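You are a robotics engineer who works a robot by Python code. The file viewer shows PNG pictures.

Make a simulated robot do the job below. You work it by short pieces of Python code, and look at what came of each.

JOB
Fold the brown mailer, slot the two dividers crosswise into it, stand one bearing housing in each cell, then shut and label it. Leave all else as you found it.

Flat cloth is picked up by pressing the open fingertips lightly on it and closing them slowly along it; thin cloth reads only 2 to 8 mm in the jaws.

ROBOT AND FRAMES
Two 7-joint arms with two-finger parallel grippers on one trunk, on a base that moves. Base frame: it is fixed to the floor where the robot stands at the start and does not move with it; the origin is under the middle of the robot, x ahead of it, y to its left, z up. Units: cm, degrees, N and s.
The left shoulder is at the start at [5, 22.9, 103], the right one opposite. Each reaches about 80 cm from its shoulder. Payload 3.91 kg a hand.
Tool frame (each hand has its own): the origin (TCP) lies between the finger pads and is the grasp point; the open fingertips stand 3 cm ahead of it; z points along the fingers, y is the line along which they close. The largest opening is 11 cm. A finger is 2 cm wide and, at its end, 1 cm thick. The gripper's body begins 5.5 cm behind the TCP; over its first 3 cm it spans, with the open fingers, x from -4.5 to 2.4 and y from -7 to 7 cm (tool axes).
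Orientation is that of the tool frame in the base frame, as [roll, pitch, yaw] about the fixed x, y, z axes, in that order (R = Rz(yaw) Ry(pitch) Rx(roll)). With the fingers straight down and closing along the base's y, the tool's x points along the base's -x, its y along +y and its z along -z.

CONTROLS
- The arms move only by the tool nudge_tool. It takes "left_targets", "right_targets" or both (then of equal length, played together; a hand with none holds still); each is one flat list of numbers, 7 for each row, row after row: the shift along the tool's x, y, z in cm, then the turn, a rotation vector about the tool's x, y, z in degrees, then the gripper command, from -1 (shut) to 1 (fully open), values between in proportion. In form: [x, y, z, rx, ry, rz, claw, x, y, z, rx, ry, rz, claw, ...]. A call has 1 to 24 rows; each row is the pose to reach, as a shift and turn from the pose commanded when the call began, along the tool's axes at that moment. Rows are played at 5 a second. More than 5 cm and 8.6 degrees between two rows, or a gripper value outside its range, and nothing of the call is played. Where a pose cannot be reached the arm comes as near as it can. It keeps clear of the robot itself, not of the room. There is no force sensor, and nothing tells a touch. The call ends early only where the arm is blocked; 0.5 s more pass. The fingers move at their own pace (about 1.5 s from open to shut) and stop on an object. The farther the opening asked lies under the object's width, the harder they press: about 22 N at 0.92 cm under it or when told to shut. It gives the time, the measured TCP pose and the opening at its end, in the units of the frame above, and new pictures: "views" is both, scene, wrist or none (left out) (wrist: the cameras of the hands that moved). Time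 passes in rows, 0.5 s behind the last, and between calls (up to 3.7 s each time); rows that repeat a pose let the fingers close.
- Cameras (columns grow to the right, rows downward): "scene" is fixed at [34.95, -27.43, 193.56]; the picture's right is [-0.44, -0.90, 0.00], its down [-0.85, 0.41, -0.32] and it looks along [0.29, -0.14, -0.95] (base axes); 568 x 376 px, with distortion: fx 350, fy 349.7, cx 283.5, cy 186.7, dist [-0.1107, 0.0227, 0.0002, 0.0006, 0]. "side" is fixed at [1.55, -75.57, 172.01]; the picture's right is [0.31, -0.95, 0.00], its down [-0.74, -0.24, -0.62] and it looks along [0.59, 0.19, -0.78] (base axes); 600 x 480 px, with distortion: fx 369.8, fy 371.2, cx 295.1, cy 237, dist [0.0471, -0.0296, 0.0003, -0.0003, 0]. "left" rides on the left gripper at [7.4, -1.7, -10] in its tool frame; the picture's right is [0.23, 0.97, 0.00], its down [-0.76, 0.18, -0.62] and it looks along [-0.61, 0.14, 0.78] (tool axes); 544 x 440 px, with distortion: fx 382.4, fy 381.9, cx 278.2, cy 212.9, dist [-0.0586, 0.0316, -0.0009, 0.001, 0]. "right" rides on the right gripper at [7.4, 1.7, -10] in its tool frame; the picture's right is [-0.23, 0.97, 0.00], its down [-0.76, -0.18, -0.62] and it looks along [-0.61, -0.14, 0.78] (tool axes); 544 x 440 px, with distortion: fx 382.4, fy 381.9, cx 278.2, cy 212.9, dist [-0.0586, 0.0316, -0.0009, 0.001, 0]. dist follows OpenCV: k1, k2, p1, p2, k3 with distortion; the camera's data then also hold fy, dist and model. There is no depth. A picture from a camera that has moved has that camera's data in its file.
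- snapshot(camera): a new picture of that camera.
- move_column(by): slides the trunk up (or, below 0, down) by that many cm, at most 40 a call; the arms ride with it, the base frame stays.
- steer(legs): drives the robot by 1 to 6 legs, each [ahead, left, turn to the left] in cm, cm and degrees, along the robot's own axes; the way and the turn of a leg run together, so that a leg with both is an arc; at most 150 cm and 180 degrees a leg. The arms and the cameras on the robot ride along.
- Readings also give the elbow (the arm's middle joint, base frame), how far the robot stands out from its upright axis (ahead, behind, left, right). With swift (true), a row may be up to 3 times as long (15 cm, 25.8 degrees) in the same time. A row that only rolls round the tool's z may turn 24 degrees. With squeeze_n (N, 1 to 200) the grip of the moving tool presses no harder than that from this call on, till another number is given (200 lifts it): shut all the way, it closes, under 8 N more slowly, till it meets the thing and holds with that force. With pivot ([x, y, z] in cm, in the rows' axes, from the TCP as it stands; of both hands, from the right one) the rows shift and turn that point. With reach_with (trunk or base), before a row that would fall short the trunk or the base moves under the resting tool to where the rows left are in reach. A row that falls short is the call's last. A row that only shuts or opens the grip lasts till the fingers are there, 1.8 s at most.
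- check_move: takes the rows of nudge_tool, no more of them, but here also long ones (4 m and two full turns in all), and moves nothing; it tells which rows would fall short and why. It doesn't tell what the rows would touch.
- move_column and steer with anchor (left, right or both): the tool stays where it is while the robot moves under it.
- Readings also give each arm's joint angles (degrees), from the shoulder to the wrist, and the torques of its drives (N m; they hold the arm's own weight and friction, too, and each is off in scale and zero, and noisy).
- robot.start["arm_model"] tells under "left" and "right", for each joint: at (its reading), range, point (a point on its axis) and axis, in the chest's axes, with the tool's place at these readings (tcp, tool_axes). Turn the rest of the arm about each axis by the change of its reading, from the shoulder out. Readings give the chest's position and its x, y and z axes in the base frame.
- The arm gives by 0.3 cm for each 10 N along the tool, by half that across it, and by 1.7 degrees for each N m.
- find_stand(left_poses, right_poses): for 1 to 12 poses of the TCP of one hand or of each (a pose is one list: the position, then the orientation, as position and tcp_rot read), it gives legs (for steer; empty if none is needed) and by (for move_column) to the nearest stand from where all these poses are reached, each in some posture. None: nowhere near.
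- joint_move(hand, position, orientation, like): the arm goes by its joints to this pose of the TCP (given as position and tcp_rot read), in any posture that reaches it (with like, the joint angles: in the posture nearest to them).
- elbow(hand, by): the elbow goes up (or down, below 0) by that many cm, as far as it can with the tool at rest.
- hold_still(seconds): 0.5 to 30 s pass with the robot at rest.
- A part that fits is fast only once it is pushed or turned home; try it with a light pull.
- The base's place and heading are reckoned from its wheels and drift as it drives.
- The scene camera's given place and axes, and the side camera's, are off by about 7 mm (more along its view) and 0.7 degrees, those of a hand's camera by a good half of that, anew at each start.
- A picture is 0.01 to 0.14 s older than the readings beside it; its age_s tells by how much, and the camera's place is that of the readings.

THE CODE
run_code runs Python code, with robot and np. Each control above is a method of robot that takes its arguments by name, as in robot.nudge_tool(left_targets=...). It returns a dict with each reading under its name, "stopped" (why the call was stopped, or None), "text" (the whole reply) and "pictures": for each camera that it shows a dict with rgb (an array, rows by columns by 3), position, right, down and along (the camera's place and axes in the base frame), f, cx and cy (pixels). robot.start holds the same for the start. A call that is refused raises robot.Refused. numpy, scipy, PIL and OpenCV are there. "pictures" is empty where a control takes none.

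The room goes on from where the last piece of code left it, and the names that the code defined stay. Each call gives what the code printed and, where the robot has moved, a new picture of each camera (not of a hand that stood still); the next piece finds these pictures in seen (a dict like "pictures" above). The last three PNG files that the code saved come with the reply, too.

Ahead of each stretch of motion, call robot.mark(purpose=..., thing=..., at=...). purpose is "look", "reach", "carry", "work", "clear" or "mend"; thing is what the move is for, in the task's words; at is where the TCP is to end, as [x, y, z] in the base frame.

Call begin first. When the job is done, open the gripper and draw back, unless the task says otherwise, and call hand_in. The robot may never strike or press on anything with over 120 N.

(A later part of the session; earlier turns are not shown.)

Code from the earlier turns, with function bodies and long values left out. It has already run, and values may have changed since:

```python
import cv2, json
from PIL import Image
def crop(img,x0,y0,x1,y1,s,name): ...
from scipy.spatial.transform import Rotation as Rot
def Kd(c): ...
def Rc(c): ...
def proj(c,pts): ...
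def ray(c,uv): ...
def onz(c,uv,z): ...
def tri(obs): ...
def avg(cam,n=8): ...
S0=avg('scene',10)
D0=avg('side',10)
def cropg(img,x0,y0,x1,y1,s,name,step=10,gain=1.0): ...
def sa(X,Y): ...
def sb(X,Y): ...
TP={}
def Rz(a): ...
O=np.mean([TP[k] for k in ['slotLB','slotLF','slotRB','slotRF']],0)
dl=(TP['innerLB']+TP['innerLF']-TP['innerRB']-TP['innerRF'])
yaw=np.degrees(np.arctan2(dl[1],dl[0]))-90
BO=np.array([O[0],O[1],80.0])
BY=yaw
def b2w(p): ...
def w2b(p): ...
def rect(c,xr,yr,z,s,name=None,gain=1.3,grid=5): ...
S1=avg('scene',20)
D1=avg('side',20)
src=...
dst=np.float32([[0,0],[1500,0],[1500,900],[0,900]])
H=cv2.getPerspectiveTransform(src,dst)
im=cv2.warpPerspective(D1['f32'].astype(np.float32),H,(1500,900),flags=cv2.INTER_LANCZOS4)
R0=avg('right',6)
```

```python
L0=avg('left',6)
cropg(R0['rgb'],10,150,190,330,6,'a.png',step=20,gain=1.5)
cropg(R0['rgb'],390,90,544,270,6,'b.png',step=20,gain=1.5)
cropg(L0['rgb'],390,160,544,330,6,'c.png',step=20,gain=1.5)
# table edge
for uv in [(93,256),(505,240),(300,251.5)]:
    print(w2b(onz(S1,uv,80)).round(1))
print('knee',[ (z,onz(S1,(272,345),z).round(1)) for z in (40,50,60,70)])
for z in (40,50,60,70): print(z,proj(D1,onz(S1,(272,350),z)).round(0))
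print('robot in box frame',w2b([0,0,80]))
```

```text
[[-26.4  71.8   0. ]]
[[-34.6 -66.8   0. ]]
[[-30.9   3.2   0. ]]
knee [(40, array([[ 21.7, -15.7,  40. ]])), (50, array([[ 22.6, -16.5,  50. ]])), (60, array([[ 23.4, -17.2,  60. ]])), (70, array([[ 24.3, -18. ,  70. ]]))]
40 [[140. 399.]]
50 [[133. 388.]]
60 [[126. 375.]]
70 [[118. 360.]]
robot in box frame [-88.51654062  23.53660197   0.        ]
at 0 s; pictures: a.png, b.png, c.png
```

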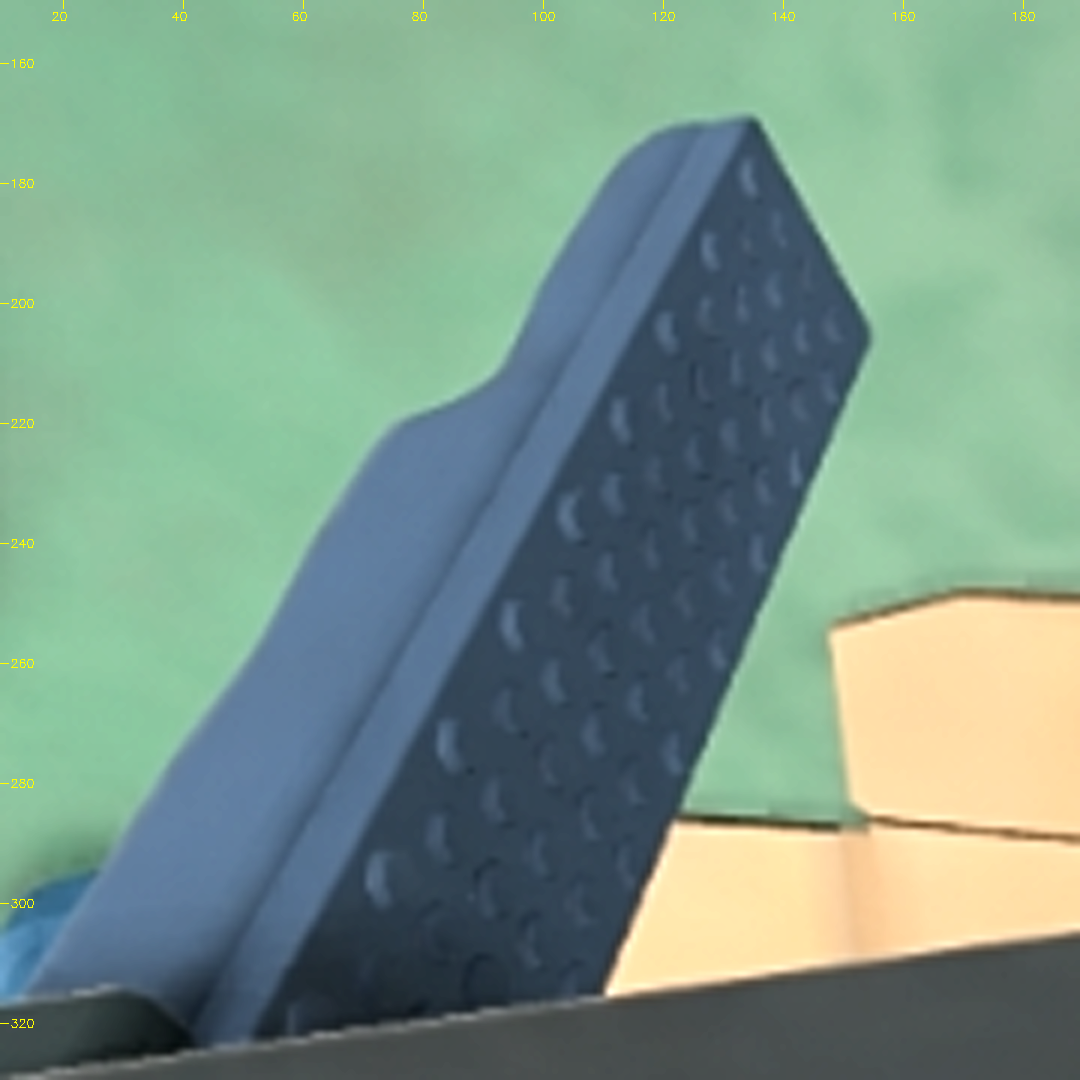

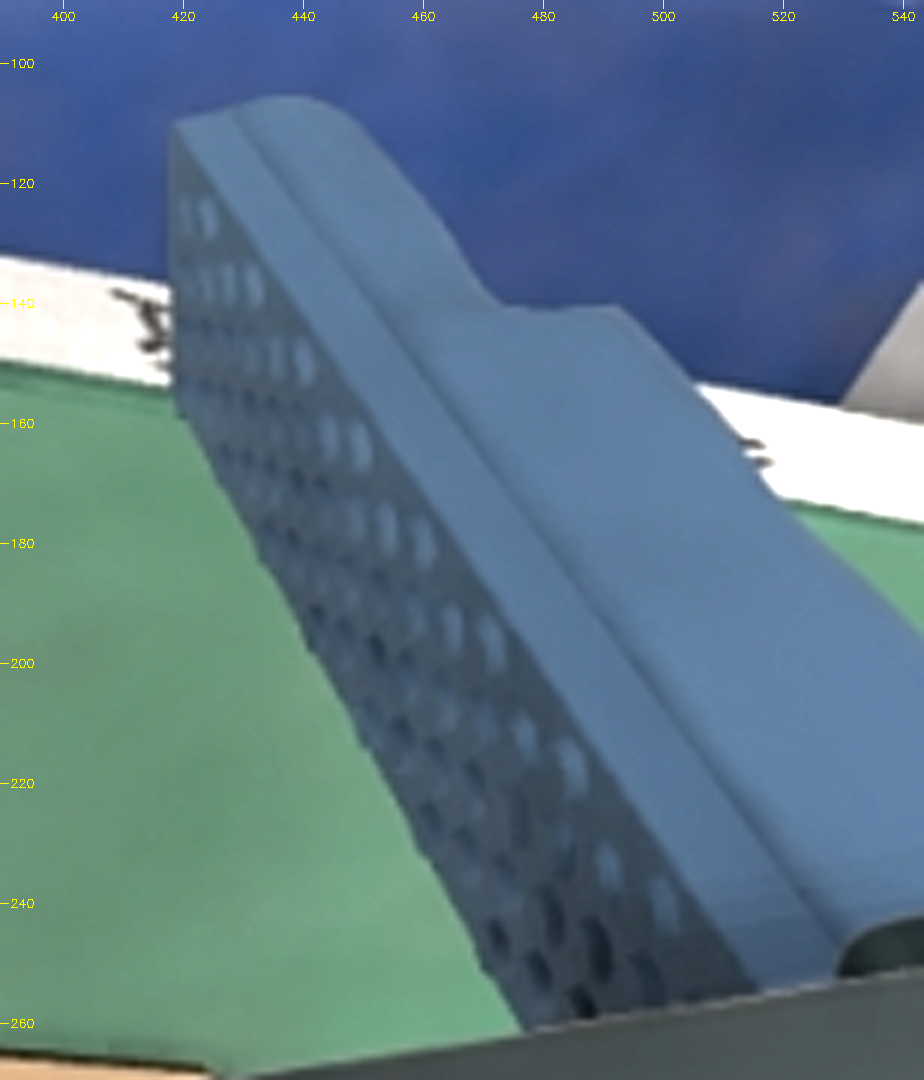

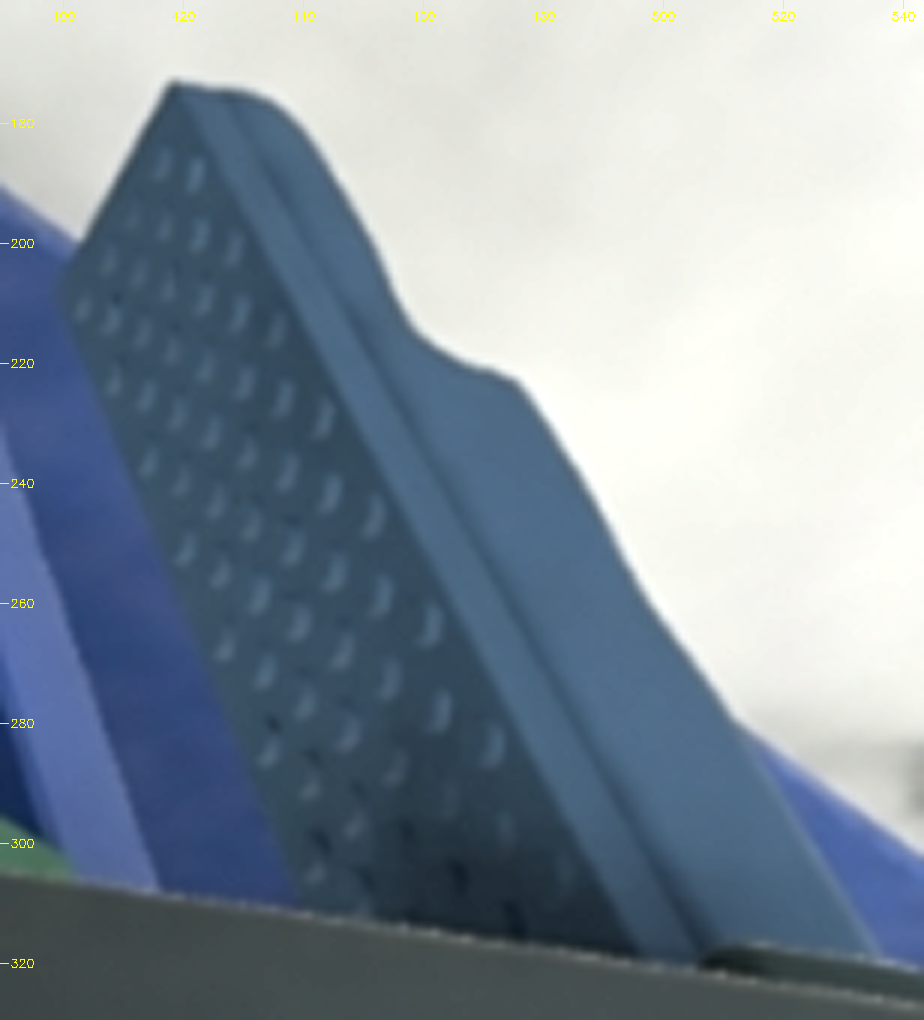

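```python
from scipy.optimize import least_squares
AM=robot.start['arm_model']
def fk(h,q,full=False):
    m=AM[h]; R=np.eye(3); t=np.zeros(3); pts=[]; axs=[]
    for i in range(7):
        a=np.array(m['axis'][i],float); a/=np.linalg.norm(a); p=np.array(m['point'][i],float)
        pts.append(R@p+t); axs.append(R@a)
        Ri=Rot.from_rotvec(a*np.radians(q[i]-m['at'][i])).as_matrix()
        t=R@(p-Ri@p)+t; R=R@Ri
    T=np.array(m['tool_axes'],float).T
    P_=R@np.array(m['tcp'])+t
    if full: return P_,R@T,np.array(pts),np.array(axs)
    return P_,R@T
def ik(h,p,R,q0=None,it=60):
    m=AM[h]; lo,hi=np.array(m['range']).T
    q=np.array(q0 if q0 is not None else [50,50,0,90,90,-70,0],float)
    mid=(lo+hi)/2; rg=(hi-lo)/2
    for k in range(it):
        P_,Rr,pts,axs=fk(h,q,True)
        e=np.r_[p-P_,20*Rot.from_matrix(R@Rr.T).as_rotvec()]
        J=np.vstack([np.cross(axs,P_-pts).T,20*axs.T])
        Ji=J.T@np.linalg.inv(J@J.T+4*np.eye(6))
        g=-((q-mid)/rg)**5*0.3
        dq=Ji@e+(np.eye(7)-Ji@J)@g*(k<it-12)
        dq*=min(1,0.3/np.abs(dq).max()) if np.abs(dq).max()>0 else 1
        q=np.clip(q+np.degrees(dq),lo,hi)
    P_,Rr,pts,axs=fk(h,q,True)
    return q,np.linalg.norm(p-P_),np.degrees(Rot.from_matrix(R@Rr.T).magnitude()),pts[3],np.minimum(q-lo,hi-q).min()
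def ori(z,x):
    z=np.array(z,float);z/=np.linalg.norm(z);x=np.array(x,float);x=x-z*(x@z);x/=np.linalg.norm(x)
    return np.c_[x,np.cross(z,x),z]
def rv(ax,deg):
    ax=np.array(ax,float); return Rot.from_rotvec(ax/np.linalg.norm(ax)*np.radians(deg)).as_matrix()
DOWN=ori([0,0,-1],[-1,0,0]); RS=ori([0,0,-1],[0,-1,0]); LS=ori([0,0,-1],[0,1,0])
tests=[('frontR',[-10,-6,3],RS),('frontR_t',[-8,-6,8],rv([0,1,0],35)@RS),('earB',[12,-14,3],DOWN),('earB45',[12,-11,5],rv([0,1,0],40)@DOWN),('earB-45',[4,-11,5],rv([0,1,0],-45)@DOWN),('side',[0,-22,3],DOWN),('tuck',[8,-5,28],rv([0,1,0],-45)@DOWN),('ctr',[0,0,4],DOWN),('hous',[-2,-36,4],DOWN),('hous2',[-17,-38,4],DOWN)]
for RX in (-58,-52,-47):
  for cz in (103,113,123):
    out=[]
    for n,p,R in tests:
        pc=np.array(p,float)-[RX,0,cz-80]
        q,e,a,el,mg=ik('right',pc,R)
        out.append(f"{n}:{e:.0f}/{mg:.0f}/el{q[3]:.0f}")
    print(RX,cz,' '.join(out))
cropg(D1['rgb'],0,330,200,480,5,'a.png',step=20,gain=1.6)
```

```text
-58 103 frontR:0/29/el89 frontR_t:0/0/el42 earB:3/17/el19 earB45:12/1/el19 earB-45:0/36/el92 side:0/26/el67 tuck:0/34/el63 ctr:0/22/el46 hous:0/24/el69 hous2:0/22/el108
-58 113 frontR:0/33/el86 frontR_t:0/6/el37 earB:4/18/el20 earB45:12/9/el19 earB-45:0/43/el86 side:0/31/el63 tuck:0/36/el73 ctr:0/20/el41 hous:0/31/el65 hous2:0/31/el105
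-58 123 frontR:0/36/el75 frontR_t:0/6/el8 earB:6/19/el21 earB45:14/17/el19 earB-45:0/37/el73 side:0/36/el50 tuck:0/37/el75 ctr:0/7/el12 hous:0/37/el53 hous2:0/39/el96
-52 103 frontR:0/31/el104 frontR_t:0/8/el68 earB:0/23/el33 earB45:7/0/el19 earB-45:0/31/el107 side:0/27/el87 tuck:0/32/el81 ctr:0/27/el70 hous:0/24/el87 hous2:0/21/el121
-52 113 frontR:0/33/el100 frontR_t:0/14/el65 earB:0/20/el22 earB45:8/5/el19 earB-45:0/36/el101 side:0/32/el83 tuck:0/33/el90 ctr:0/30/el66 hous:0/31/el84 hous2:0/26/el118
-52 123 frontR:0/35/el91 frontR_t:0/17/el54 earB:3/0/el2 earB45:10/14/el19 earB-45:0/40/el89 side:0/37/el73 tuck:0/32/el92 ctr:0/26/el55 hous:0/37/el75 hous2:0/36/el108
-47 103 frontR:0/29/el115 frontR_t:0/13/el84 earB:0/26/el60 earB45:3/0/el21 earB-45:0/26/el118 side:0/27/el101 tuck:0/31/el94 ctr:0/29/el85 hous:0/23/el101 hous2:0/14/el130
-47 113 frontR:0/33/el111 frontR_t:0/18/el81 earB:0/31/el56 earB45:5/3/el19 earB-45:0/31/el112 side:0/32/el97 tuck:0/32/el102 ctr:0/32/el81 hous:0/31/el97 hous2:0/17/el127
-47 123 frontR:0/34/el101 frontR_t:0/22/el72 earB:0/33/el40 earB45:7/11/el19 earB-45:0/42/el99 side:0/36/el87 tuck:0/29/el104 ctr:0/32/el72 hous:0/38/el88 hous2:0/27/el117
at 0 s; pictures: a.png
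```

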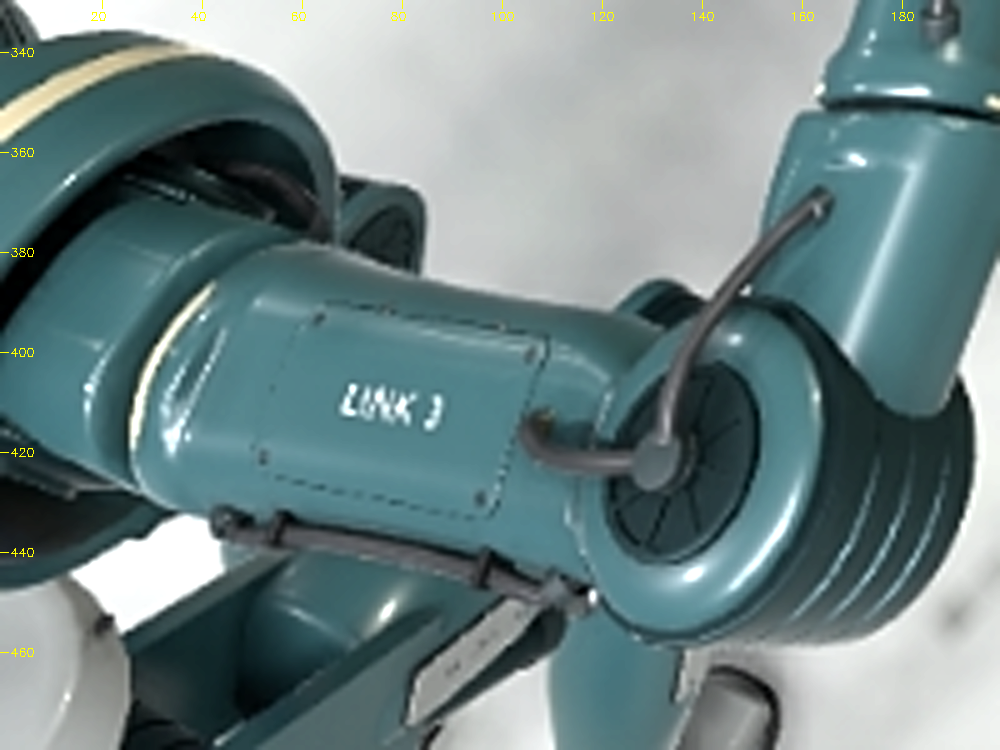

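```python
def leg_to(cur,tgt):
    x,y,h=cur; d=Rz(-h)[:2,:2]@(np.array(tgt[:2])-[x,y]); th=np.radians(tgt[2]-h)
    V=np.eye(2) if abs(th)<1e-6 else np.array([[np.sin(th),-(1-np.cos(th))],[1-np.cos(th),np.sin(th)]])/th
    v=np.linalg.solve(V,d); return [float(v[0]),float(v[1]),float(np.degrees(th))]
t=b2w([-56,0,0]); leg=leg_to(robot.start['robot x, y, heading'],[t[0],t[1],BY]); print(leg)
robot.mark(purpose='reach',thing='brown mailer',at=[float(v) for v in b2w([-15,-4,22])])
r=robot.steer(legs=[leg]); print(r['text']); LAST=r
```

```text
[27.927571629906733, -29.087587294827316, -20.3126298441701]
clock: 3.1
left_position: [59.71, -50.28, 102.15]
left_tcp_rot: [-180.0, 0.0, 160.0]
left_width: 11.01
left_joint angles: [98.1, 2.8, -66.0, 81.8, 95.1, -115.2, 81.8]
left_joint torques: [12.78, 0.83, 5.68, -0.43, -0.02, 0.05, -0.04]
left_elbow: [63.44, -23.14, 108.45]
right_position: [39.64, -89.52, 99.74]
right_tcp_rot: [179.9, 0.0, 160.0]
right_width: 11.0
right_joint angles: [0.1, 107.6, 13.7, 99.0, 109.9, -100.1, 12.9]
right_joint torques: [6.14, 12.89, 4.9, -1.8, -0.05, 0.01, 0.01]
right_elbow: [10.66, -84.41, 112.73]
trunk travel left (down, up): [-25.0, 25.3]
robot x, y, heading: [21.89, -32.55, -20.0]
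stands out: [45.9, 29.5, 29.5, 58.6]
chest position: [22.17, -32.46, 103.11]
chest axes: [[0.9396, -0.3423, 0.0003], [0.3423, 0.9396, -0.0004], [-0.0001, 0.0005, 1.0]]
at 3 s; pictures: scene, right, left, side
```

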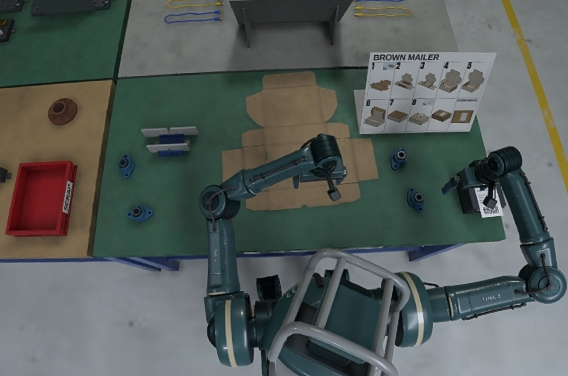

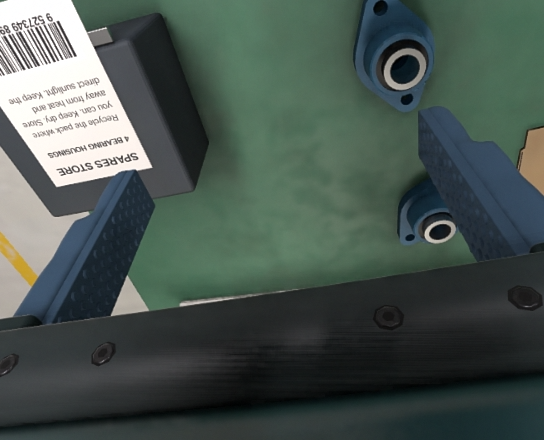

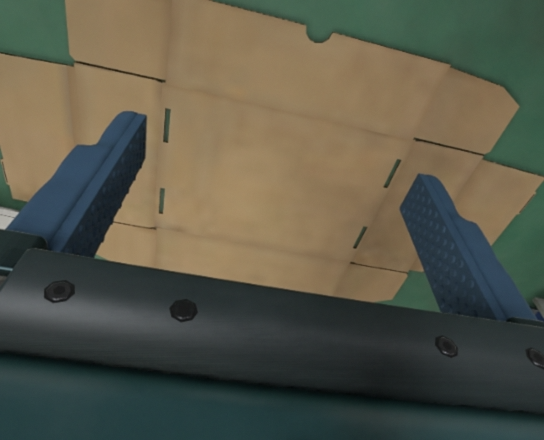

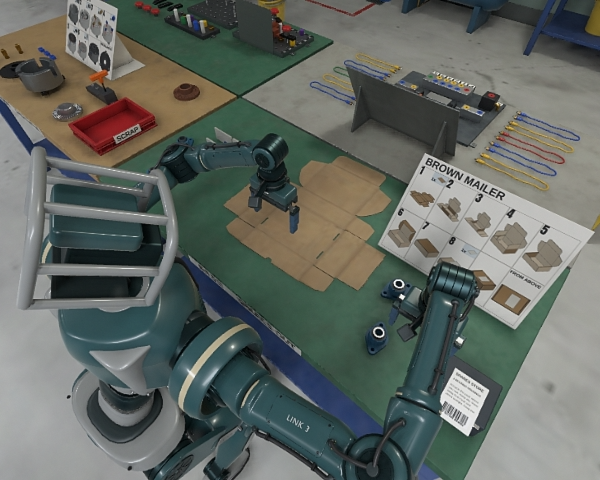

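```python
S2=avg('scene',6); D2=avg('side',6); L2=avg('left',6); R2=avg('right',6)
cropg(D2['rgb'],20,240,340,480,4,'a.png',step=20,gain=1.6)
cropg(L2['rgb'],0,0,544,320,2.5,'b.png',step=20,gain=1.3)
rect(L2,(-20,22),(-30,30),0.2,20,'c.png')
print(w2b(LAST['chest position']))
```

```text
[-56.41734803   0.84734603  23.11      ]
at 3 s; pictures: a.png, b.png, c.png
```

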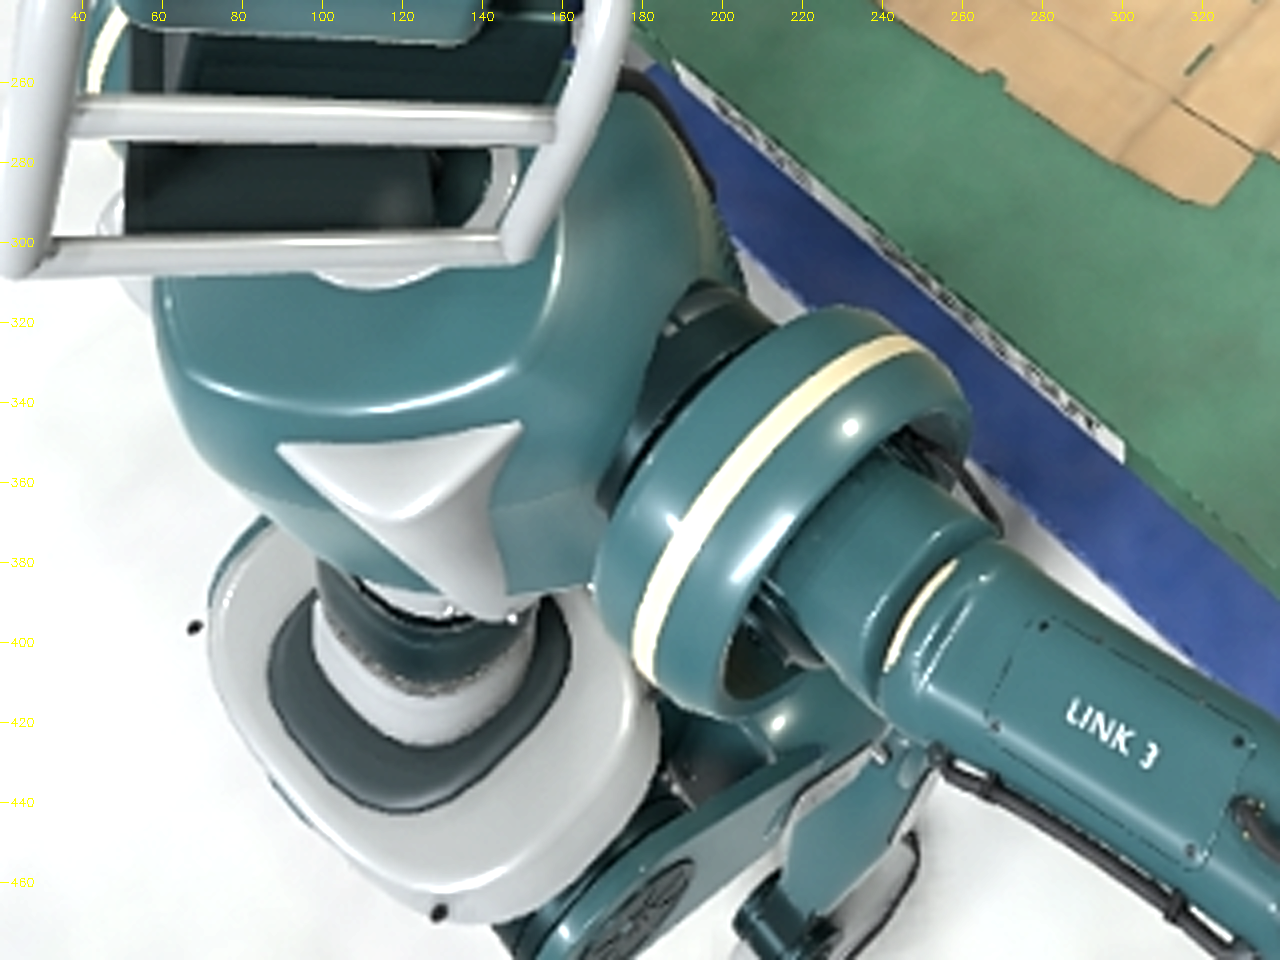

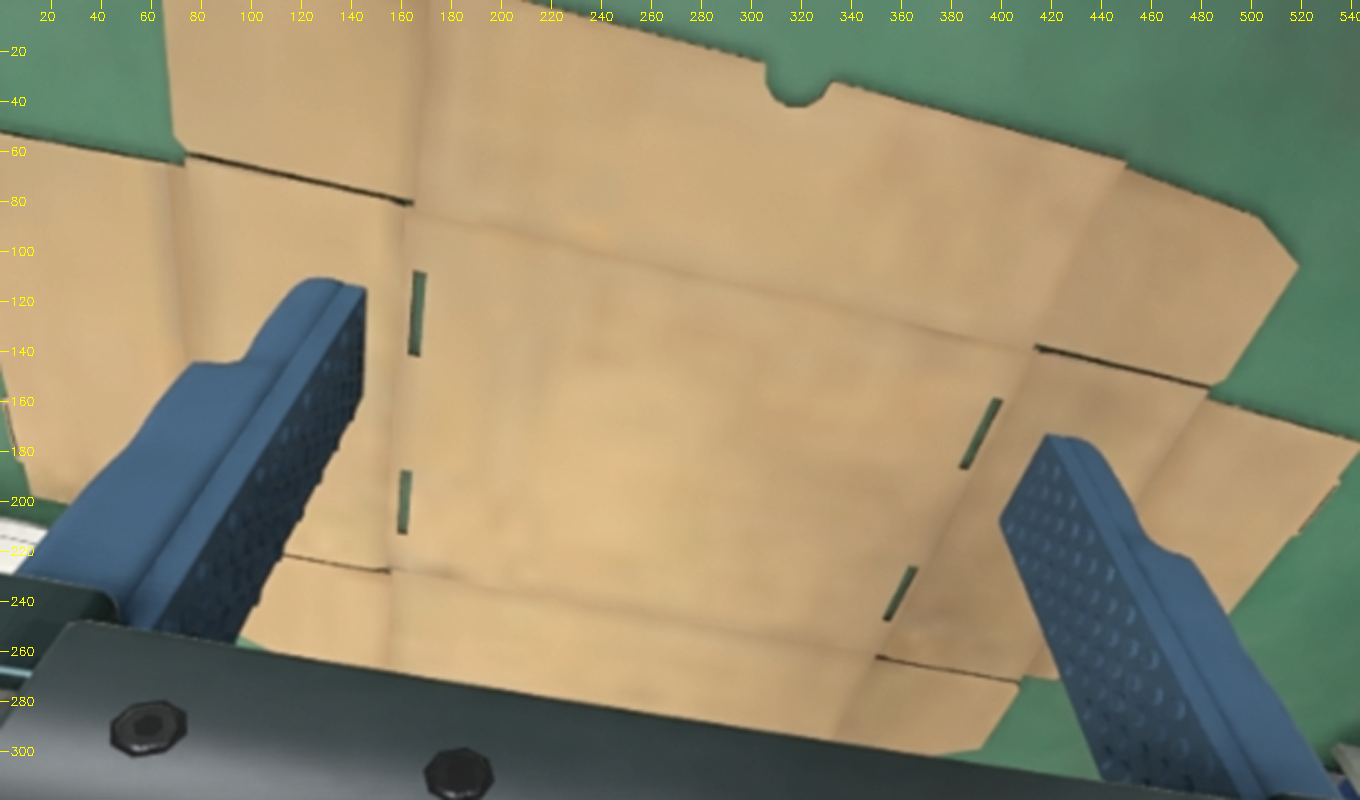

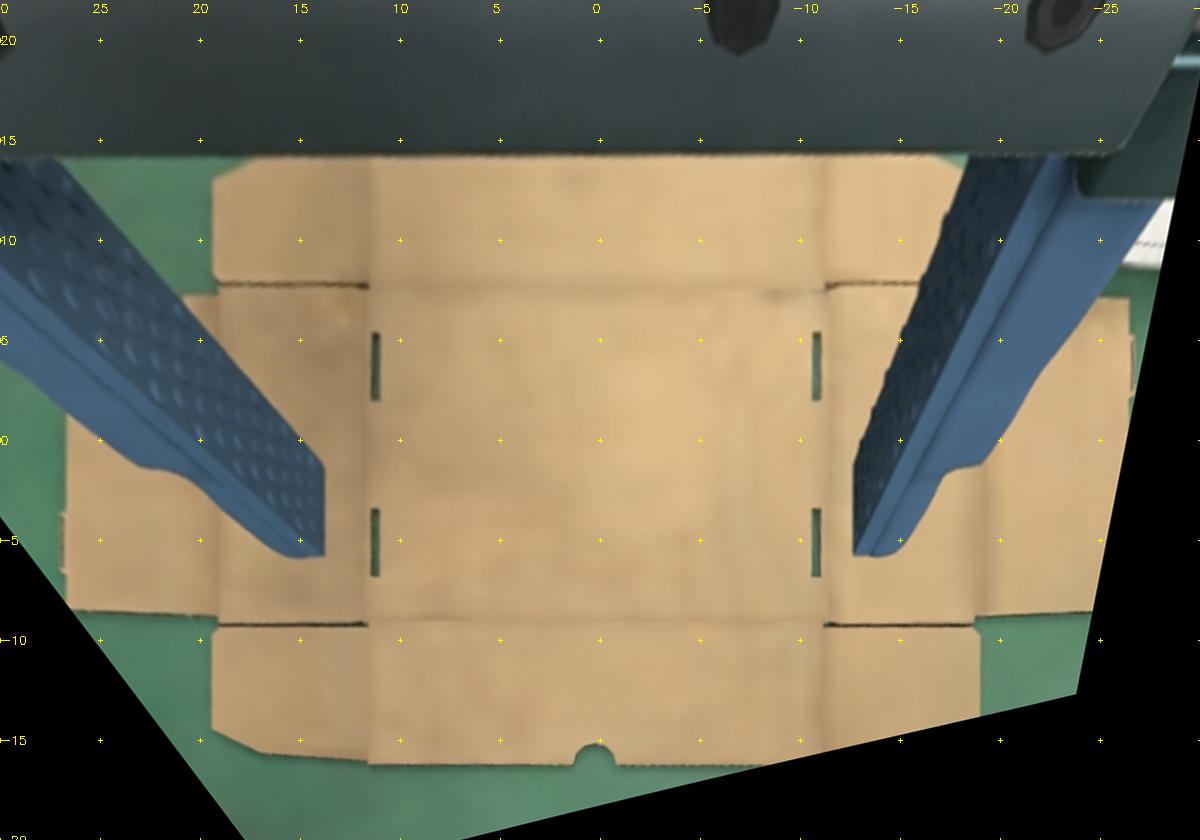

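```python
def Rof(r,h): return Rot.from_euler('xyz',r[h+'_tcp_rot'],degrees=True).as_matrix()
def Pof(r,h): return np.array(r[h+'_position'],float)
def toolcam(c,r,h):
    R=Rof(r,h);P_=Pof(r,h); d=dict(c)
    d['position']=R.T@(c['position']-P_)
    for k in ('right','down','along'): d[k]=R.T@c[k]
    return d
TC={'left':toolcam(L2,LAST,'left'),'right':toolcam(R2,LAST,'right')}
for h in TC: print(h,TC[h]['position'].round(2),Rc(TC[h]).round(4))
def overlay(c,segs,x0,y0,x1,y1,s,name=None,gain=1.3,pts=None):
    im=cv2.resize(c['rgb'][y0:y1,x0:x1],None,fx=s,fy=s,interpolation=cv2.INTER_CUBIC)
    im=np.clip(im.astype(float)*gain,0,255).astype(np.uint8).copy()
    for sg in segs:
        a,b=np.array(sg[0],float),np.array(sg[1],float)
        P3=a+(b-a)*np.linspace(0,1,8)[:,None]
        if ((P3-c['position'])@c['along']).min()<1: continue
        uv=(proj(c,P3)-[x0,y0]+0.5)*s-0.5
        if np.abs(uv).max()>2e4: continue
        cv2.polylines(im,[np.round(uv*8).astype(np.int32)],False,(255,0,0),1,cv2.LINE_AA,3)
    if name: Image.fromarray(im).save(name)
    return im
segs=[]
for sy in (-5.5,5.5):
    segs+=[((1,sy,3),(1,sy,-3)),((-1,sy,3),(-1,sy,-3)),((1,sy,3),(-1,sy,3))]
overlay(TC['left'],segs,0,90,544,330,2.8,'a.png',1.6); overlay(TC['right'],segs,0,90,544,330,2.8,'b.png',1.6)
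```

```text
left [  7.39  -1.63 -10.  ] [[ 2.271e-01  9.739e-01  6.000e-04]
 [-7.612e-01  1.779e-01 -6.236e-01]
 [-6.075e-01  1.412e-01  7.817e-01]]
right [  7.15   1.88 -10.15] [[-0.2294  0.9733  0.0034]
 [-0.7613 -0.1772 -0.6237]
 [-0.6064 -0.1457  0.7817]]
at 3 s; pictures: a.png, b.png
```

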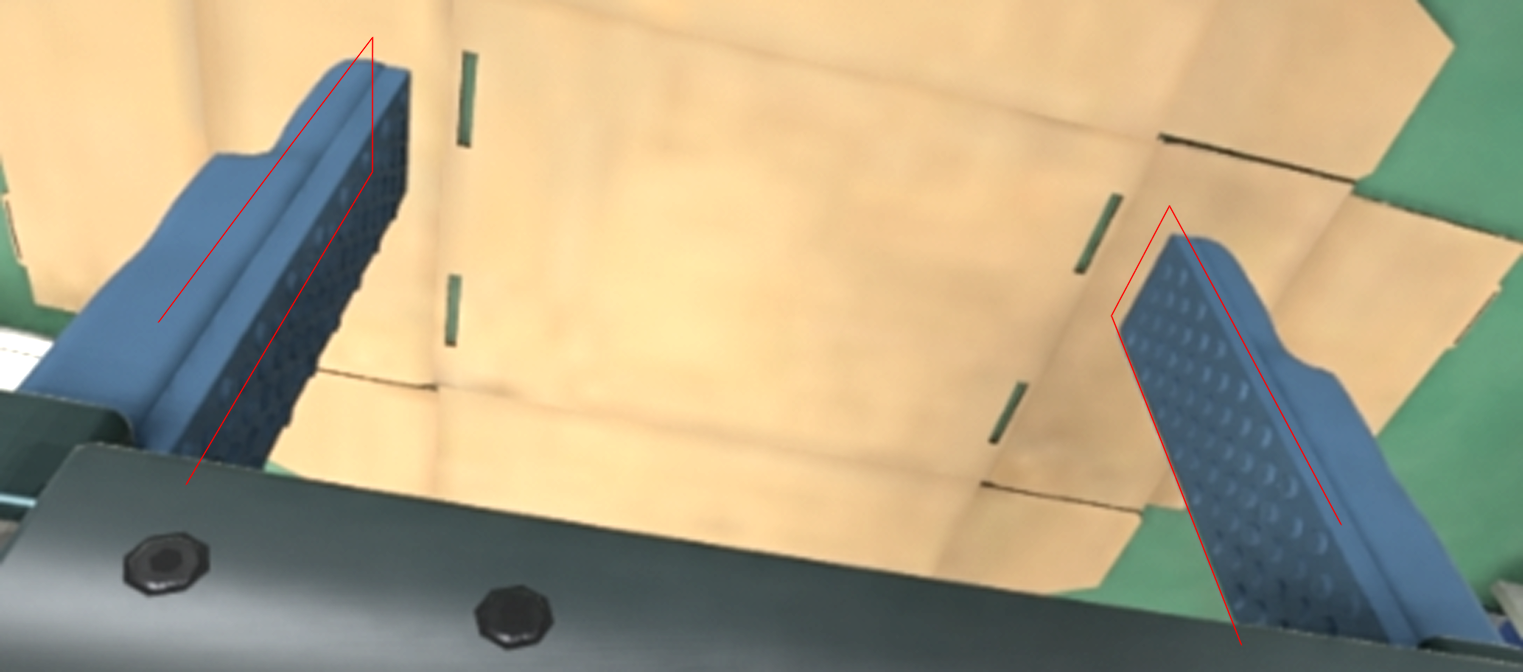

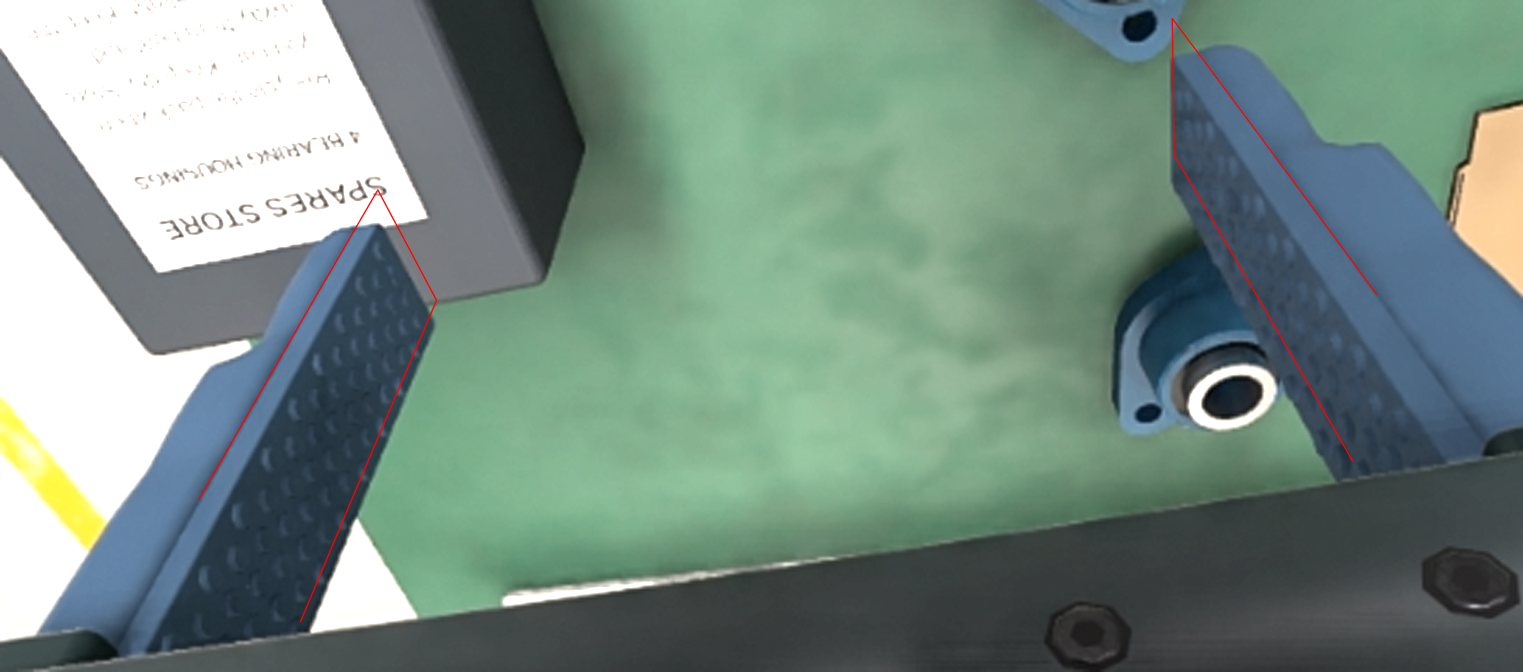

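```python
r=robot.snapshot(camera='right'); print(r.keys())
NOM={'left':dict(position=np.array([7.4,-1.7,-10.]),R=Rc(TC['left'])),'right':dict(position=np.array([7.4,1.7,-10.]),R=None)}
# exact nominal axes from the start data
for h in ('left','right'):
    c=robot.start['pictures'][h]; t=toolcam(c,robot.start,h); print(h,t['position'].round(3),Rc(t).round(4).tolist())
def sub(img,uv):
    return cv2.remap(img,uv[:,0].astype(np.float32)[None],uv[:,1].astype(np.float32)[None],cv2.INTER_CUBIC)[0]
def edgepts(c,a,b,n=10,w=3,t0=0.12,t1=0.88):
    img=c['f32'].astype(np.float32) if 'f32' in c else c['rgb'].astype(np.float32)
    a=np.array(a,float);b=np.array(b,float);d=(b-a)/np.linalg.norm(b-a);nn=np.array([-d[1],d[0]]);out=[]
    for t in np.linspace(t0,t1,n):
        p=a+(b-a)*t; s=np.arange(-w,w+.01,0.25)
        prof=np.mean([sub(img,p+d*k+s[:,None]*nn) for k in (-1,0,1)],0)
        g=np.linalg.norm(np.gradient(prof,axis=0),axis=1); i=g.argmax(); m=(np.abs(s-s[i])<=1.25); g2=g*m
        out.append(p+nn*(g2**2@s)/(g2**2).sum())
    return np.array(out)
def o(X,Y): return (X/2.8-0.5,90+Y/2.8-0.5)
FE={'left':[(-1,'near',o(410,71),o(175,452)),(-1,'far',o(407,192),o(265,467)),(-1,'tip',o(410,71),o(407,192)),(1,'near',o(1175,235),o(1392,640)),(1,'far',o(1121,332),o(1238,620)),(1,'tip',o(1175,235),o(1121,332))],
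'right':[(-1,'near',o(378,225),o(152,650)),(-1,'far',o(433,324),o(310,630)),(-1,'tip',o(378,225),o(433,324)),(1,'near',o(1172,57),o(1447,462)),(1,'far',o(1172,186),o(1340,478)),(1,'tip',o(1172,57),o(1172,186))]}
EP={h:[(s,k,edgepts({'left':L2,'right':R2}[h],a,b,w=2)) for s,k,a,b in FE[h]] for h in FE}
RN={'left':np.array([[.2261,.9741,0],[-.7613,.1767,-.6238],[-.6076,.1410,.7816]]),'right':np.array([[-.2261,.9741,0],[-.7613,-.1767,-.6238],[-.6076,-.1410,.7816]])}
for h in RN:
    u,s_,vt=np.linalg.svd(RN[h]); RN[h]=u@vt
PN={'left':np.array([7.4,-1.7,-10.]),'right':np.array([7.4,1.7,-10.])}
def mountcam(h,m,c):
    d=dict(c); R=RN[h]@Rot.from_rotvec(np.radians(m[3:])).as_matrix().T
    d['position']=PN[h]+m[:3]; d['right'],d['down'],d['along']=R; return d
def linedist(c,a,b,uv):
    v=ray(c,uv); n=np.cross(np.array(a)-c['position'],np.array(b)-c['position']); n/=np.linalg.norm(n)
    return v@n*c['f']
def padres(ms,g):
    res=[]
    for h in ('left','right'):
        c=mountcam(h,ms[h],L2)
        for s,k,uv in EP[h]:
            y=s*g[3]; y2=s*(g[3]+g[4]); 
            a,b={'near':((g[0],y,g[2]),(g[0]+g[5],y2,g[2]-6)),'far':((g[1],y,g[2]),(g[1]-g[6],y2,g[2]-6)),'tip':((g[0],y,g[2]),(g[1],y,g[2]))}[k]
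            res.append(linedist(c,a,b,uv)/1.5)
    return np.concatenate(res)
def f(x):
    g=x[12:]
    return np.r_[padres({'left':x[:6],'right':x[6:12]},g),x[:12]/0.25,(g-[1,-1,3,5.5,0,0,0])/[.5,.5,.3,.05,.05,.3,.3]]
s=least_squares(f,np.r_[np.zeros(12),1,-1,3,5.5,0,0,0]); print(s.x.round(3), np.sqrt(np.mean(s.fun[:-19]**2))*1.5)
```

```text
dict_keys(['stopped', 'text', 'taken', 'pictures'])
left [  7.4    -1.682 -10.083] [[0.2261, 0.9741, 0.0021], [-0.7614, 0.178, -0.6234], [-0.6076, 0.1393, 0.7819]]
right [  7.257   1.723 -10.1  ] [[-0.2283, 0.9736, 0.0008], [-0.7609, -0.1779, -0.624], [-0.6074, -0.143, 0.7814]]
[ 0.227 -0.331 -0.2    0.02   0.036 -0.046 -0.117  0.193  0.154  0.061
 -0.016 -0.09   0.745 -1.182  3.066  5.481 -0.021  0.009 -0.029] 0.16841600749383334
at 3 s; pictures: none, as the robot has not moved
```

```python
MOUNT={'left':s.x[:6].copy(),'right':s.x[6:12].copy()}; PADG=s.x[12:].copy()
from scipy.spatial.transform import Slerp
from scipy.interpolate import PchipInterpolator
r=robot.check_move(left_targets=[0,0,0,0,0,0,1]); print(r.keys()); print(r['text'])
def campose(c,h):
    # tool pose implied by a hand picture's (nominal-mount) camera data
    R=Rc(c).T@RN[h]; return c['position']-R@PN[h],R
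CMD={}
for h,c in (('left',L2),('right',R2)):
    p,R=campose(c,h); print(h,p.round(2),LAST[h+'_position'])
    CMD[h]=[(p+Pof(LAST,h))/2,Rot.from_matrix([R,Rof(LAST,h)]).mean().as_matrix(),11.0]
def cur(h): return (w2b(CMD[h][0]),Rz(BY).T@CMD[h][1],CMD[h][2])
def cost(a,b,v,w): return max(np.linalg.norm(np.array(b[0])-a[0])/v,np.degrees(Rot.from_matrix(b[1]@a[1].T).magnitude())/w,1e-3)
def path(start,wps,v=4.0,w=7.5,n=None,ease=True):
    """smooth rows (box frame) through waypoints (p,R,width)"""
    if isinstance(start,str): start=cur(start)
    W=[start]+[(np.array(p,float),R,g) for p,R,g in wps]
    T=np.r_[0,np.cumsum([cost(W[i],W[i+1],v,w) for i in range(len(W)-1)])]
    Pf=PchipInterpolator(T,np.array([x[0] for x in W])); Sf=Slerp(T,Rot.from_matrix([x[1] for x in W]))
    tt=np.linspace(0,T[-1],400); D=[(Pf(t),Sf(t).as_matrix()) for t in tt]
    cs=np.r_[0,np.cumsum([max(np.linalg.norm(D[i+1][0]-D[i][0])/v,np.degrees(Rot.from_matrix(D[i+1][1]@D[i][1].T).magnitude())/w,1e-6) for i in range(399)])]
    N=n or max(1,int(np.ceil(cs[-1]+(1.0 if ease and cs[-1]>1.5 else 0))))
    wt=np.ones(N)
    if ease and N>=3: wt[0]=wt[-1]=0.5
    u=np.interp(np.cumsum(wt)/wt.sum()*cs[-1],cs,tt); u[-1]=T[-1]
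    return [(Pf(t),Sf(t).as_matrix(),float(np.interp(t,T,[x[2] for x in W]))) for t in u]
def both(lw,rw,v=4.0,w=7.5):
    n=max(len(path('left',lw,v,w)),len(path('right',rw,v,w)))
    return path('left',lw,v,w,n),path('right',rw,v,w,n)
def flat(h,rows,base=None):
    P0,R0_,_=base or CMD[h]; out=[]
    for p,R,g in rows:
        out+=list(R0_.T@(b2w(p)-P0))+list(np.degrees(Rot.from_matrix(R0_.T@Rz(BY)@R).as_rotvec()))+[float(np.clip(2*g/11-1,-1,1))]
    return [float(x) for x in out]
def padrows(L,R):
    n=max(len(L or []),len(R or []))
    return (L+[L[-1]]*(n-len(L)) if L else None),(R+[R[-1]]*(n-len(R)) if R else None),n
def check(L=None,R=None):
    L,R,n=padrows(L,R); idx=list(range(n)) if n<=24 else [int(round(i)) for i in np.linspace(0,n-1,24)]
    kw={}
    if L: kw['left_targets']=flat('left',[L[i] for i in idx])
    if R: kw['right_targets']=flat('right',[R[i] for i in idx])
    print(n,'rows:',robot.check_move(**kw)['text'])
LOG=[]
def report(r):
    for h in ('left','right'):
        p=w2b(Pof(r,h)); c=cur(h); e=np.degrees(Rot.from_matrix(Rz(BY).T@Rof(r,h)@c[1].T).as_rotvec())
        print(h,'at',p.round(2),'err',(p-c[0]).round(2),'rot err',e.round(1),'w',r[h+'_width'],'q',r[h+'_joint angles'],'tq',r[h+'_joint torques'],'elbow',w2b(r[h+'_elbow']).round(0))
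    print('clock',r['clock'],'chest',w2b(r['chest position']).round(1),'stopped:',r['stopped'])
def play(L=None,R=None,quiet=False,**kw0):
    global LAST
    L,R,n=padrows(L,R); k=int(np.ceil(n/24)); cuts=[int(round(i*n/k)) for i in range(k+1)]
    for a,b in zip(cuts[:-1],cuts[1:]):
        kw=dict(kw0); kw.setdefault('views','none')
        if L: kw['left_targets']=flat('left',L[a:b])
        if R: kw['right_targets']=flat('right',R[a:b])
        r=robot.nudge_tool(**kw); LAST=r
        for h,X in (('left',L),('right',R)):
            if X: CMD[h]=[b2w(X[b-1][0]),Rz(BY)@X[b-1][1],X[b-1][2]]
        LOG.append((r['clock'],{h:(CMD[h][0].copy(),CMD[h][1].copy(),Pof(r,h),Rof(r,h)) for h in CMD},r))
        if r['stopped']:
            print('STOPPED',r['text']); report(r); raise RuntimeError('stopped')
    if not quiet: report(r)
    return r
def mark(purpose,thing,p): robot.mark(purpose=purpose,thing=thing,at=[round(float(v),1) for v in b2w(p)])
RF=rv([0,1,0],-3)@RS
Lr,Rr=both([([-6,7,17],rv([0,0,1],-55)@DOWN,8),([0.5,6.5,8],LS,6)],[([-17,-30,19],rv([0,0,1],35)@DOWN,9),([-13.5,-7,9],RF,7)])
check(Lr,Rr); print(cur('left')[0],cur('right')[0],RF.round(2))
```

```text
dict_keys(['stopped', 'text', 'every row is in reach', 'pictures'])
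every row is in reach
left [ 59.74 -50.22 102.15] [59.71, -50.28, 102.15]
right [ 39.9  -89.49  99.89] [39.64, -89.52, 99.74]
14 rows: right hand would fall short: row 13, 14 (row 13: joint 1, 2 at its end (1 is at the shoulder); short by 1.6 cm and 3.0 degrees; the last pose is in reach with the trunk moved by 15.0 cm; with reach_with the robot looks for a place from which the rows are in reach)
[-15.01391338  -2.72716861  22.14931247] [-20.02418434 -46.47697073  19.81295547] [[ 0.   -1.    0.05]
 [-1.    0.    0.  ]
 [ 0.   -0.05 -1.  ]]
at 3 s; pictures: scene, side
```

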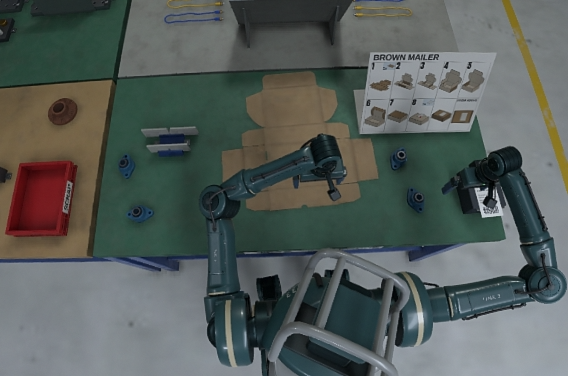

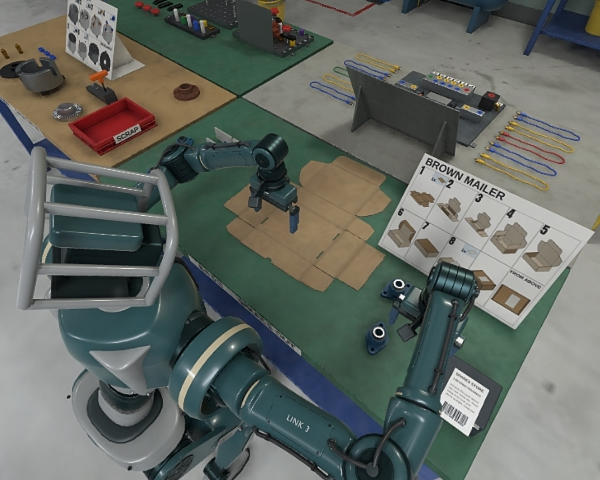

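```python
def chestT(r=None):
    r=r or LAST; return np.array(r['chest position'],float),np.array(r['chest axes'],float).T
def ikb(h,p,R,q0=None):
    c,A=chestT(); 
    q,e,a,el,mg=ik(h,A.T@(b2w(p)-c),A.T@Rz(BY)@R,q0 if q0 is not None else LAST[h+'_joint angles'])
    return q,e,a,w2b(A@el+c),mg
def eul(Rb): return [float(x) for x in Rot.from_matrix(Rz(BY)@Rb).as_euler('xyz',degrees=True)]
def jmove(h,p,R,like=None):
    global LAST
    kw=dict(hand=h,position=[float(x) for x in b2w(p)],orientation=eul(R))
    if like is not None: kw['like']=[float(x) for x in like]
    r=robot.joint_move(**kw); LAST=r; CMD[h]=[b2w(p),Rz(BY)@R,CMD[h][2]]
    LOG.append((r['clock'],{k:(CMD[k][0].copy(),CMD[k][1].copy(),Pof(r,k),Rof(r,k)) for k in CMD},r))
    report(r); return r
q,e,a,el,mg=ikb('right',[-12.5,-7,10],RF,[85,35,60,95,90,-90,-30]); print(q.round(0),e,a,el,mg)
print(ikb('right',[-12.5,-7,10],RF,[85,35,-60,95,90,-90,-30]))
print(ikb('left',[0.5,6.5,8],LS))
```

```text
[104.  29. -96. 103.  99. -87. -16.] 2.20440086557809e-14 2.905736238235508e-14 [-23.88612943 -35.20495667  29.58175732] 27.787393305660544
(array([103.93612894,  29.16679454, -96.25595093, 103.14365855,
        99.10281447, -87.0028666 , -16.3941996 ]), np.float64(2.4741787777998282e-14), np.float64(1.3894315533150176e-14), array([-23.90599909, -35.19521309,  29.6849611 ]), np.float64(27.997133402925243))
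(array([ 95.53623464,  10.37012749, -92.48497897,  59.23601238,
        95.43940143, -91.5482748 , -41.57067937]), np.float64(2.1408600746742135e-14), np.float64(3.4524791445931574e-14), array([-20.88229402,  27.60889152,  26.00150099]), np.float64(23.451725201108445))
at 3 s; pictures: none, as the robot has not moved
```

```python
qa=np.array(LAST['right_joint angles']); c,A=chestT()
for t in np.linspace(0,1,7):
    P_,R_,pts,_=fk('right',qa+(q-qa)*t,True); print(w2b(A@P_+c).round(0),(Rz(BY).T@A@R_)[:,2].round(2),w2b(A@pts[3]+c).round(0))
Lr=path('left',[([-6,4,17],rv([0,0,1],-50)@DOWN,8.5),([0.5,7,9],LS,6)]); check(Lr)
mark('reach','brown mailer',[0.5,7,9]); play(Lr)
L3=avg('left',4)
```

```text
[-20. -46.  20.] [ 0.  0. -1.] [-49. -51.  33.]
[-20. -46.  14.] [ 0.03  0.21 -0.98] [-50. -53.  26.]
[-17. -40.   9.] [ 0.02  0.37 -0.93] [-46. -53.  20.]
[-14. -31.   7.] [-0.03  0.46 -0.89] [-40. -50.  17.]
[-12. -20.   8.] [-0.09  0.42 -0.9 ] [-33. -46.  17.]
[-12. -12.   9.] [-0.08  0.26 -0.96] [-27. -41.  22.]
[-12.  -7.  10.] [ 0.05 -0.   -1.  ] [-24. -35.  30.]
14 rows: every row is in reach
left at [0.54 6.98 9.02] err [ 0.04 -0.02  0.02] rot err [ 0.1  0.1 -0.1] w 6.01 q [93.8, 10.8, -86.5, 59.1, 91.1, -95.6, -41.9] tq [15.31, -0.54, 5.17, -0.03, -0.1, 0.02, 0.03] elbow [-21.  28.  25.]
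right at [-20.19 -46.52  19.79] err [-0.17 -0.05 -0.02] rot err [ 0.1 -0.   0.1] w 11.0 q [0.1, 107.8, 13.8, 98.9, 110.0, -100.2, 12.9] tq [6.06, 12.84, 5.03, -1.8, 0.0, 0.01, 0.01] elbow [-49. -52.  33.]
clock 6.7 chest [-56.4   0.8  22.9] stopped: None
at 7 s; pictures: scene, left, side
```

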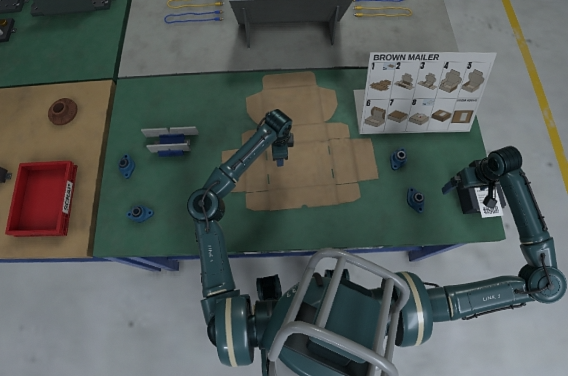

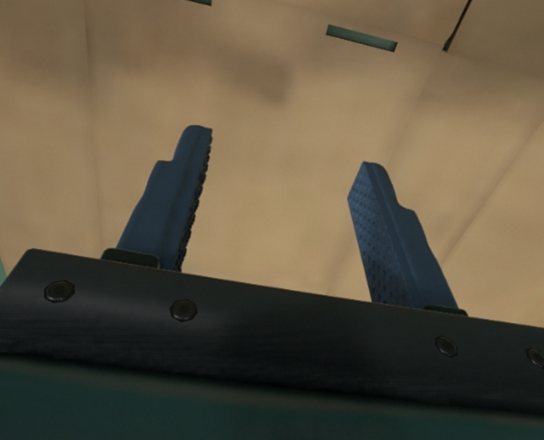

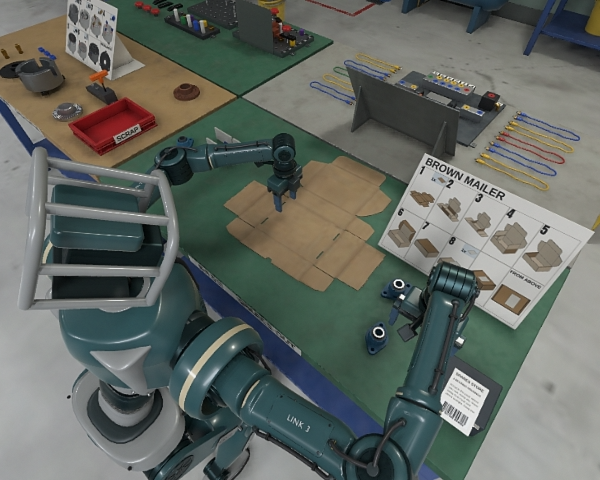

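```python
pt=[-13.5,-11,18]
q,e,a,el,mg=ikb('right',pt,RF,[100,30,-90,100,95,-90,-16]); print(q.round(0),el)
qa=np.array(LAST['right_joint angles']); c,A=chestT()
for t in np.linspace(0,1,7):
    P_,R_,pts,_=fk('right',qa+(q-qa)*t,True); Rb=Rz(BY).T@A@R_; pb=w2b(A@P_+c)
    print(pb.round(0),'lowest tip',min((pb+Rb@[0,sy,3])[2] for sy in(-6.5,6.5)).round(1))
```

```text
[115.  35. -96. 104. 109. -93. -22.] [-27.16231497 -38.11428643  34.11791715]
[-20. -46.  20.] lowest tip 16.9
[-20. -46.  15.] lowest tip 10.9
[-18. -40.  12.] lowest tip 6.7
[-15. -32.  11.] lowest tip 6.2
[-13. -23.  13.] lowest tip 8.7
[-13. -15.  16.] lowest tip 12.2
[-14. -11.  18.] lowest tip 14.7
at 7 s; pictures: none, as the robot has not moved
```

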